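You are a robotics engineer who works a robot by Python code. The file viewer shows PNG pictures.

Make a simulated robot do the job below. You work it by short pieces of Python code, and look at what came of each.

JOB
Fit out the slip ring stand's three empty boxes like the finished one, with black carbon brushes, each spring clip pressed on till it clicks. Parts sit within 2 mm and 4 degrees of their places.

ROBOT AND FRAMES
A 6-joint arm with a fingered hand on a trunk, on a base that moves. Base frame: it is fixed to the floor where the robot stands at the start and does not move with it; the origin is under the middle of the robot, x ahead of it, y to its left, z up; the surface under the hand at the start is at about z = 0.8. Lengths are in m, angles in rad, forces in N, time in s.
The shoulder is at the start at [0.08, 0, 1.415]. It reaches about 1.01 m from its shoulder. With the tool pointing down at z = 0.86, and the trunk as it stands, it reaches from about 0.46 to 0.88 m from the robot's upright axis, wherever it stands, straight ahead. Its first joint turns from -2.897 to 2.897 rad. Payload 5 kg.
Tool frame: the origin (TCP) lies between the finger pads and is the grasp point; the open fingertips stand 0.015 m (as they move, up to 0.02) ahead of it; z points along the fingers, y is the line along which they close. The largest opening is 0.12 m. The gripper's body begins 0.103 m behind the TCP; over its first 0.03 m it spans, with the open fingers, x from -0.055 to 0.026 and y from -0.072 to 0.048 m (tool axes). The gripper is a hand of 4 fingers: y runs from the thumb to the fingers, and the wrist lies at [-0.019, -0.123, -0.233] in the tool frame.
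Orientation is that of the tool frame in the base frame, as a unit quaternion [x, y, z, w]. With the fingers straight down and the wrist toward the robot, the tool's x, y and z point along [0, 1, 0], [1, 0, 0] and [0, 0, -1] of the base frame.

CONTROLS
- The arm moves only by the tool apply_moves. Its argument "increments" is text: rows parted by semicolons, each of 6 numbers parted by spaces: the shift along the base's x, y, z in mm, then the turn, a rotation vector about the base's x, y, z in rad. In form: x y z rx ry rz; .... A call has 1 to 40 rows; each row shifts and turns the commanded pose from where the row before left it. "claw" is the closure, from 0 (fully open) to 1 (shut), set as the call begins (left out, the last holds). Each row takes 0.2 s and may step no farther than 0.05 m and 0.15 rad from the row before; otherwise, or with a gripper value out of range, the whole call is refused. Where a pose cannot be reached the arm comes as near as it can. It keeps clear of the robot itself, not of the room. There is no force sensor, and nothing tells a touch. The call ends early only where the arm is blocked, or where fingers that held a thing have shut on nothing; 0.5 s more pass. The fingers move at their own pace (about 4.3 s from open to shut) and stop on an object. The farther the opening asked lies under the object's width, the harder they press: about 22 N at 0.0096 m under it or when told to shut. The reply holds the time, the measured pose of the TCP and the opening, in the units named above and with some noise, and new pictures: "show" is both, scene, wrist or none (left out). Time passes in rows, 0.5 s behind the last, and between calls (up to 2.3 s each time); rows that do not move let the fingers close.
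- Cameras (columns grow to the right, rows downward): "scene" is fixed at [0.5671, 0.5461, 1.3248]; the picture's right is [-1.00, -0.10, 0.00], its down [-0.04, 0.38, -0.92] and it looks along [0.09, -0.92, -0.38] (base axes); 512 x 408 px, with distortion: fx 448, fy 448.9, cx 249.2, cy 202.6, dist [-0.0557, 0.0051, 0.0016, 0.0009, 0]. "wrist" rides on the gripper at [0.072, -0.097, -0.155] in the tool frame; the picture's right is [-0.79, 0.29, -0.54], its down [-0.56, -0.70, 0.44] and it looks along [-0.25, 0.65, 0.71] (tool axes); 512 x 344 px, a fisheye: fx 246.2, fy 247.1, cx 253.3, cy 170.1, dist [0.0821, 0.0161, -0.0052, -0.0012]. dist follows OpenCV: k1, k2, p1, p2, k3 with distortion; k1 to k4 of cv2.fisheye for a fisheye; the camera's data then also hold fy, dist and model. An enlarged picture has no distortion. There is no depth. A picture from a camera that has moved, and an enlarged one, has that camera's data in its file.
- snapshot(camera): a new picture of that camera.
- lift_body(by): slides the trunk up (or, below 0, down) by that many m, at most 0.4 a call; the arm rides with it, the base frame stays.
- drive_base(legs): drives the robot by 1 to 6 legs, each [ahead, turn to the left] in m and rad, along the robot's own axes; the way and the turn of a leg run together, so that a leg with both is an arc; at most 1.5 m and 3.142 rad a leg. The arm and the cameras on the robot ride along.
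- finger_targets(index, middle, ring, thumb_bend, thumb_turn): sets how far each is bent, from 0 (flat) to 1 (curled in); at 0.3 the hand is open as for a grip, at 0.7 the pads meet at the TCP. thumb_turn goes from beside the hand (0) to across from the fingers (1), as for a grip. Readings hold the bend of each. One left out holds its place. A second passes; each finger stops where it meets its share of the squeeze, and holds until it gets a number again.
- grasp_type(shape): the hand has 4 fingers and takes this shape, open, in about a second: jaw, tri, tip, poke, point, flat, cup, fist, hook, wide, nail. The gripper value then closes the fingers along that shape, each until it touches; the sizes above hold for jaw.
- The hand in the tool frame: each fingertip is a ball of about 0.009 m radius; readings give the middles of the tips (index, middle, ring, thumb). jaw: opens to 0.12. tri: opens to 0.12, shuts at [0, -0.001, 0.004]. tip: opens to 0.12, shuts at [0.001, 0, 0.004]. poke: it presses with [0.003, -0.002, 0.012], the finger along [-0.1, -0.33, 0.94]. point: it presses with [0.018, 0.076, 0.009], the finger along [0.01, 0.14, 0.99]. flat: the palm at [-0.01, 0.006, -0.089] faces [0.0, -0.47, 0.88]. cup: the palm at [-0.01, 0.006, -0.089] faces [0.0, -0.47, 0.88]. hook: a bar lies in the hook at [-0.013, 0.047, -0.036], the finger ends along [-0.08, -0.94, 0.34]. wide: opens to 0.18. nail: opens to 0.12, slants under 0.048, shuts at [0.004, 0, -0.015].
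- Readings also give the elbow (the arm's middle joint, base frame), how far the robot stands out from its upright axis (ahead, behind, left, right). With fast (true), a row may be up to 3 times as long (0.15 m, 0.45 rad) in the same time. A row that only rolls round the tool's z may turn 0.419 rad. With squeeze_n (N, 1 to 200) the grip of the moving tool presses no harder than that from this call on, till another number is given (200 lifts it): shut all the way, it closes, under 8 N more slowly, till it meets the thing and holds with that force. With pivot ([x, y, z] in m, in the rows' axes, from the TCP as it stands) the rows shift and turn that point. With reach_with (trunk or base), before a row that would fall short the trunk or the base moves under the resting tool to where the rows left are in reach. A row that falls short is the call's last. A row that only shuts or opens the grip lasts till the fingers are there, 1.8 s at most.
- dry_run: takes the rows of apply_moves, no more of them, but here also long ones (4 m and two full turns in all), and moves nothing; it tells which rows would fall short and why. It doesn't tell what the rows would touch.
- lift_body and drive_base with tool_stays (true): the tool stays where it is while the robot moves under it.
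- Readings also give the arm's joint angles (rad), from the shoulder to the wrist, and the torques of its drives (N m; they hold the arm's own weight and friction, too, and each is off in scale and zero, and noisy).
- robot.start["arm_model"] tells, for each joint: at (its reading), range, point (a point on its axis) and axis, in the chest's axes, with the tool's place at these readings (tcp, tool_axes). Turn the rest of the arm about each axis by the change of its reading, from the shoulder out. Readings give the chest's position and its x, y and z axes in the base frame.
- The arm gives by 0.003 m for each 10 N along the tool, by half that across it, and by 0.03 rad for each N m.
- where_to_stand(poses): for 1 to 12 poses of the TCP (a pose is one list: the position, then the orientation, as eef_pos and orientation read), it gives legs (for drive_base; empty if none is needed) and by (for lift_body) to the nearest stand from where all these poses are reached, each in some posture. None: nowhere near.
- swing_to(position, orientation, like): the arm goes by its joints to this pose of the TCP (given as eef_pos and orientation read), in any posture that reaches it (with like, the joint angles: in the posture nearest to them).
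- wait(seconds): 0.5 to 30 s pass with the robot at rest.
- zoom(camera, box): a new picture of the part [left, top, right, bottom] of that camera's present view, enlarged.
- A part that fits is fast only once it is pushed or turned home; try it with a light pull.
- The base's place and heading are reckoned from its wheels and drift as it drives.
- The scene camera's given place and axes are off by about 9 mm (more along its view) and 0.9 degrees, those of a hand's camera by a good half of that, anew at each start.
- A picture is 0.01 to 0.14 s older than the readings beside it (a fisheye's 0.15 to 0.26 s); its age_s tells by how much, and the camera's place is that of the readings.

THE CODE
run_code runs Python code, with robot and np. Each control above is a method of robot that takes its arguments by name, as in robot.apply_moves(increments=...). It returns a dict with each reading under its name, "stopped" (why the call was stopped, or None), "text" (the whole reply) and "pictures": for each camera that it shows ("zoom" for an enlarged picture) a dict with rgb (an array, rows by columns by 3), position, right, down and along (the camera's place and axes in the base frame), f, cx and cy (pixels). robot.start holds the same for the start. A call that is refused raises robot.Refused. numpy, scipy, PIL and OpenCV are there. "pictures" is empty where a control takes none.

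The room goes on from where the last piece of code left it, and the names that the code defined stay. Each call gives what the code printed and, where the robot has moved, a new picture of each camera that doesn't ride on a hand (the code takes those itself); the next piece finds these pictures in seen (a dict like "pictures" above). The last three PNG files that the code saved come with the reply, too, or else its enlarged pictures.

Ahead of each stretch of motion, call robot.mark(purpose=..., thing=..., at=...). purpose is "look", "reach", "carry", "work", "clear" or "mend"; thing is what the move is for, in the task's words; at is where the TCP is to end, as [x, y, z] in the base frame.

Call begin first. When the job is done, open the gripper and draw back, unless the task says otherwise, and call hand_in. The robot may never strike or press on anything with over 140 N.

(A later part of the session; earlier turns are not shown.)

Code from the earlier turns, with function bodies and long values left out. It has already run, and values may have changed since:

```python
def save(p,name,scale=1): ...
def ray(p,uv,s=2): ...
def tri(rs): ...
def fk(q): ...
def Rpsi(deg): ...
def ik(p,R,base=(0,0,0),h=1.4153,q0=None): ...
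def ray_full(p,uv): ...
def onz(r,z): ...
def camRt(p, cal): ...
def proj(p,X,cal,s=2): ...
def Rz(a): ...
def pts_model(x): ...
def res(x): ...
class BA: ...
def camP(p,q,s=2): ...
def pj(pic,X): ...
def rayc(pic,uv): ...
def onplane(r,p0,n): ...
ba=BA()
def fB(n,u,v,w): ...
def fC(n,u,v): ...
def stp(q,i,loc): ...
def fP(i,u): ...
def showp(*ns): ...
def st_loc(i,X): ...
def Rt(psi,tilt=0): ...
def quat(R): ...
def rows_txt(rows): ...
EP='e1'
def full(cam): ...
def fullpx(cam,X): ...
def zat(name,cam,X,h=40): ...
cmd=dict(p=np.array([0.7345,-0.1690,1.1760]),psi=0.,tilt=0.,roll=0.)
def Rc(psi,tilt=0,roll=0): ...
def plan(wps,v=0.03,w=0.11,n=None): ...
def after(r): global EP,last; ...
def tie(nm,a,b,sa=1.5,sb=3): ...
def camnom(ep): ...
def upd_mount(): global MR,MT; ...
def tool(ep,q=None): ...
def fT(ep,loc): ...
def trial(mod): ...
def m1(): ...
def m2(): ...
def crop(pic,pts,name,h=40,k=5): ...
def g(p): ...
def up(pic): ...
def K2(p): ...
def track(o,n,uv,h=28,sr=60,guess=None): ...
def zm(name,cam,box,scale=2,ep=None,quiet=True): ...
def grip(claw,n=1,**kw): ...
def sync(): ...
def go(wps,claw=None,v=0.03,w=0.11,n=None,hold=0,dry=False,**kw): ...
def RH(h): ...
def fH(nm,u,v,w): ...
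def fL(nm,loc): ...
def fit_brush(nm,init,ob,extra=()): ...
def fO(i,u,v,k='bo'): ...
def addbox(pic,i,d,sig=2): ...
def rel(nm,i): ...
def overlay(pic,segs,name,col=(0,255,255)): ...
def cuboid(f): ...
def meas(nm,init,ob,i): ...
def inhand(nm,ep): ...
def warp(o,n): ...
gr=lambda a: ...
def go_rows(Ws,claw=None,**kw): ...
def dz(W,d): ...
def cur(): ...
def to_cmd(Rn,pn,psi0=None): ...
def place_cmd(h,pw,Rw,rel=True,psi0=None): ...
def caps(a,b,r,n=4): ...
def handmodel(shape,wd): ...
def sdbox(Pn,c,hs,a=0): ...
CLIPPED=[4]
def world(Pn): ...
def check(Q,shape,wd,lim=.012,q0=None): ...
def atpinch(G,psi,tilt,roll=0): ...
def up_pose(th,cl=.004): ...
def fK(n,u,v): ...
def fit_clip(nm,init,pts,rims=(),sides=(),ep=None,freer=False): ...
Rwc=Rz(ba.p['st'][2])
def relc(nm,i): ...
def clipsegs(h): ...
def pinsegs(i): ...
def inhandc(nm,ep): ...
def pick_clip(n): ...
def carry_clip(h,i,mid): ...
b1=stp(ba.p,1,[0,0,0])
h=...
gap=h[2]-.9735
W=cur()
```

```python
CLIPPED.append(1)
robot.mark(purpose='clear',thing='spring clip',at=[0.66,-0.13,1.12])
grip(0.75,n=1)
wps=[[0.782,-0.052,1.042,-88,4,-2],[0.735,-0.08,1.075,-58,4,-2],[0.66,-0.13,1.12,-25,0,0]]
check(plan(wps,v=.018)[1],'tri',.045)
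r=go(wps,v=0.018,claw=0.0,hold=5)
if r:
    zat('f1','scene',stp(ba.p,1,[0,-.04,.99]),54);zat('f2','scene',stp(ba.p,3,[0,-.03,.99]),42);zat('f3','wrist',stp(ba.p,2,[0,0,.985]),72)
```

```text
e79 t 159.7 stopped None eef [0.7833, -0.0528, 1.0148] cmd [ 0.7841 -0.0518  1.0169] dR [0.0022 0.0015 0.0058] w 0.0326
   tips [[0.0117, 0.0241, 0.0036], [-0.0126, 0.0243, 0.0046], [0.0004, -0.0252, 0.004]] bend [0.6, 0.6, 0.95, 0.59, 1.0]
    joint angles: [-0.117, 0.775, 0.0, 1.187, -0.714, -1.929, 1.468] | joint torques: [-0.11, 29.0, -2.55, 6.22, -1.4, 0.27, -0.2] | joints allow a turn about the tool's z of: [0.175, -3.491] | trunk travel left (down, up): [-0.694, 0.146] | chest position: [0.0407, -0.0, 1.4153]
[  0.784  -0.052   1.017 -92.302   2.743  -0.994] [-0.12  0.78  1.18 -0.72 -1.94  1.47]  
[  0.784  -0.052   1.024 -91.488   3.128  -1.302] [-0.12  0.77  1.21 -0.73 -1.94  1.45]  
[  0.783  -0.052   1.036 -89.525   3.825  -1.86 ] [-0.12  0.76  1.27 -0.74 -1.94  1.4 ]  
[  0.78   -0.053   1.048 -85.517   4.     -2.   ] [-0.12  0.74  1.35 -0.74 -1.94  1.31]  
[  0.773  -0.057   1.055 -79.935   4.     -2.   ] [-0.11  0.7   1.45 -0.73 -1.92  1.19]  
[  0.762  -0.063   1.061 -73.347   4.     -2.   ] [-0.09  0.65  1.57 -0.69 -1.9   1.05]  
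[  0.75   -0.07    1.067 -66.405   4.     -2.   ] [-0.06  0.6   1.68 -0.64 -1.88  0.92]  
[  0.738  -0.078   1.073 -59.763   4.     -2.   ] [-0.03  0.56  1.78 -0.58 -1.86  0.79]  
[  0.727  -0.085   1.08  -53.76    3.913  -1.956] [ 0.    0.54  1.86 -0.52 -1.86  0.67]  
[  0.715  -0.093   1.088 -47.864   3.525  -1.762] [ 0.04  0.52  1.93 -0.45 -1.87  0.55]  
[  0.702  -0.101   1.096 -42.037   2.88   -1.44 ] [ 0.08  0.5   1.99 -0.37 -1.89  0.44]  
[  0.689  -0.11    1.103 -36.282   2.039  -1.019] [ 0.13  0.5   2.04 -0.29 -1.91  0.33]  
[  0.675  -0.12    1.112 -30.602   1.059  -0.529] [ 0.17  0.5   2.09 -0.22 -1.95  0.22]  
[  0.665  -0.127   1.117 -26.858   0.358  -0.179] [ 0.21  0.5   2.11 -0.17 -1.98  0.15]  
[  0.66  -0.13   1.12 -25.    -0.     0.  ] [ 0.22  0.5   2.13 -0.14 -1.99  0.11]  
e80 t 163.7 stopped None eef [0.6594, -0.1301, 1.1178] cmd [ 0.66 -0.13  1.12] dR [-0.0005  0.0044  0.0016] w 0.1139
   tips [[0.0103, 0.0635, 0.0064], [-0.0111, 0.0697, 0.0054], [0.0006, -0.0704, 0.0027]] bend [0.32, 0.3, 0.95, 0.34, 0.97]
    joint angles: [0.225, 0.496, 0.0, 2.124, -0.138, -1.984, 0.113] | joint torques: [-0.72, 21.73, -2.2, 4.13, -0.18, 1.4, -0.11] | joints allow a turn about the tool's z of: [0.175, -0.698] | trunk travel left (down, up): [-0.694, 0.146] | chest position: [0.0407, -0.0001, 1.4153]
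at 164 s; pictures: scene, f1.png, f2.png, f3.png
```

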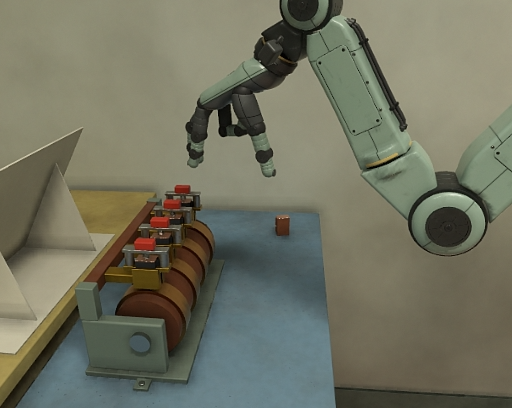

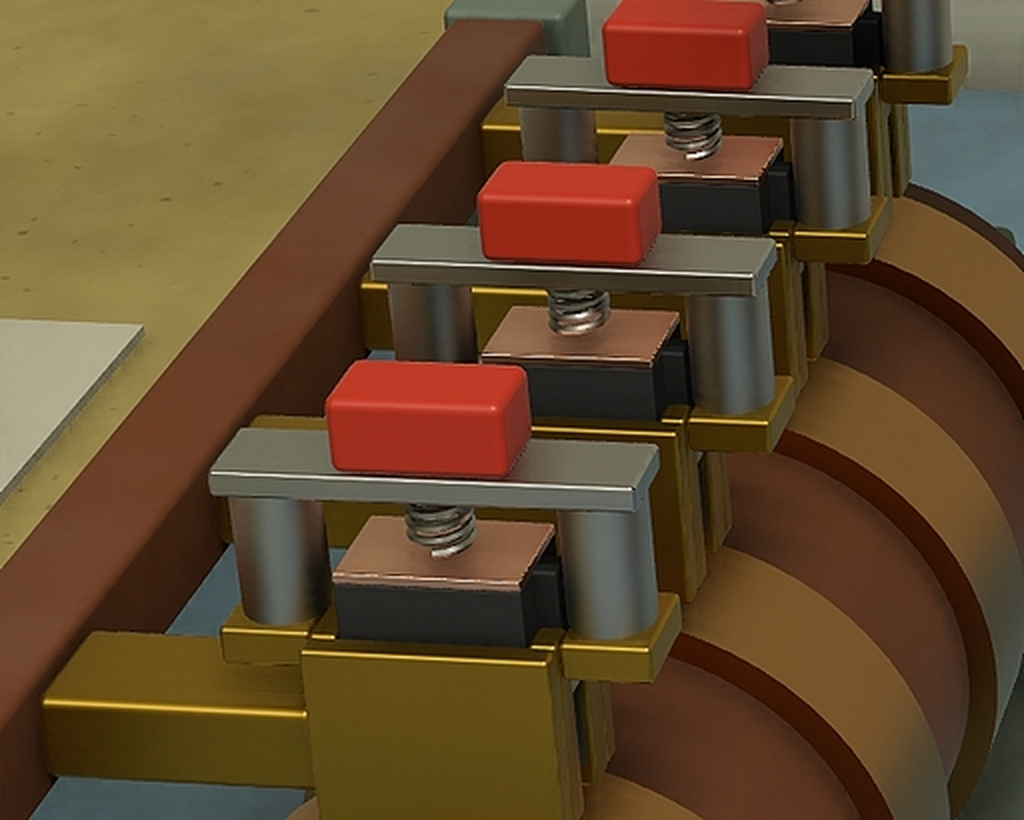

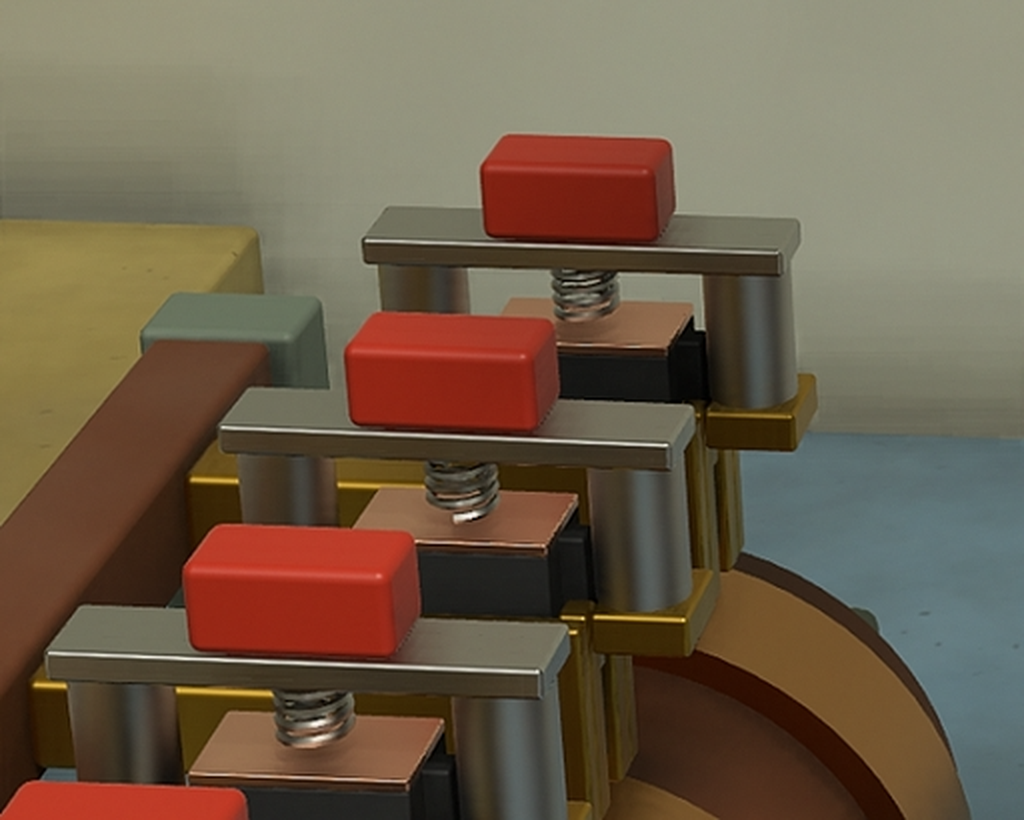

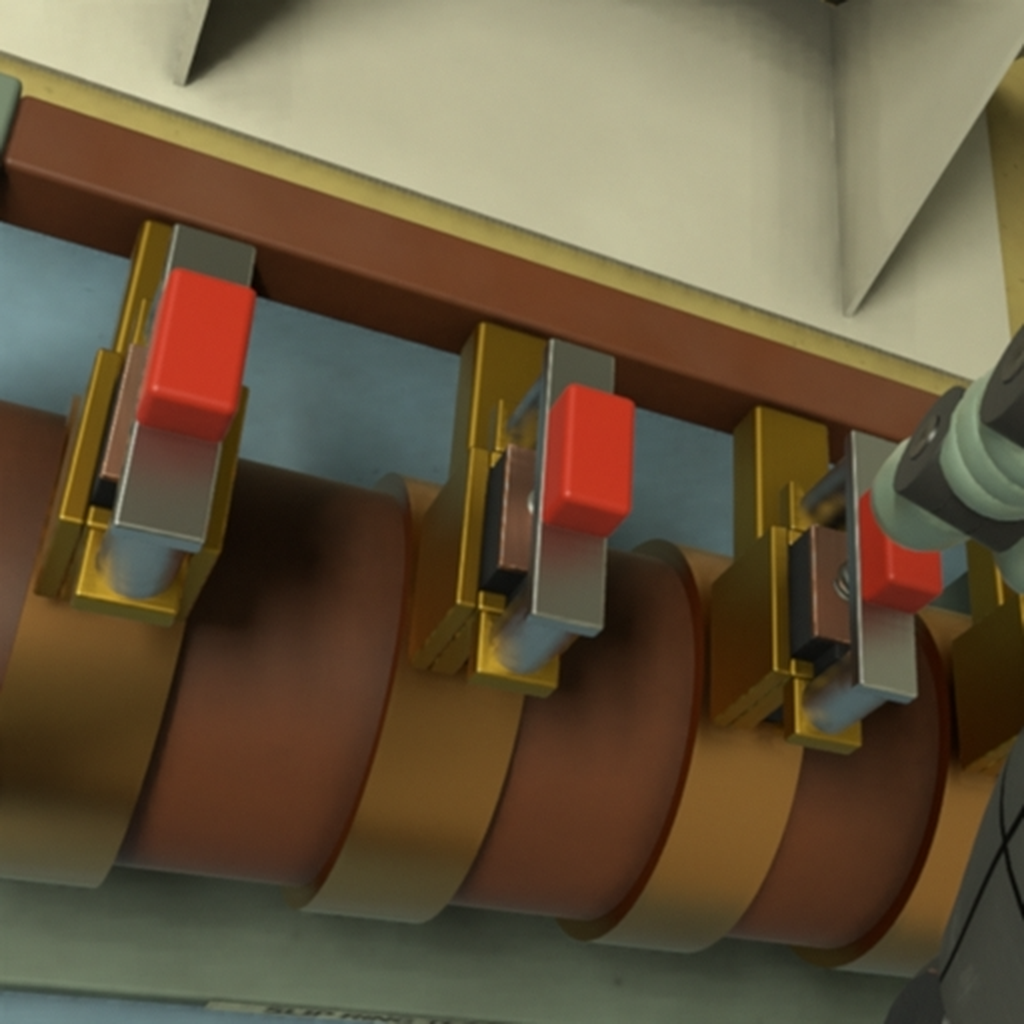

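Request:
hand_in()

```text
Handed in.
```

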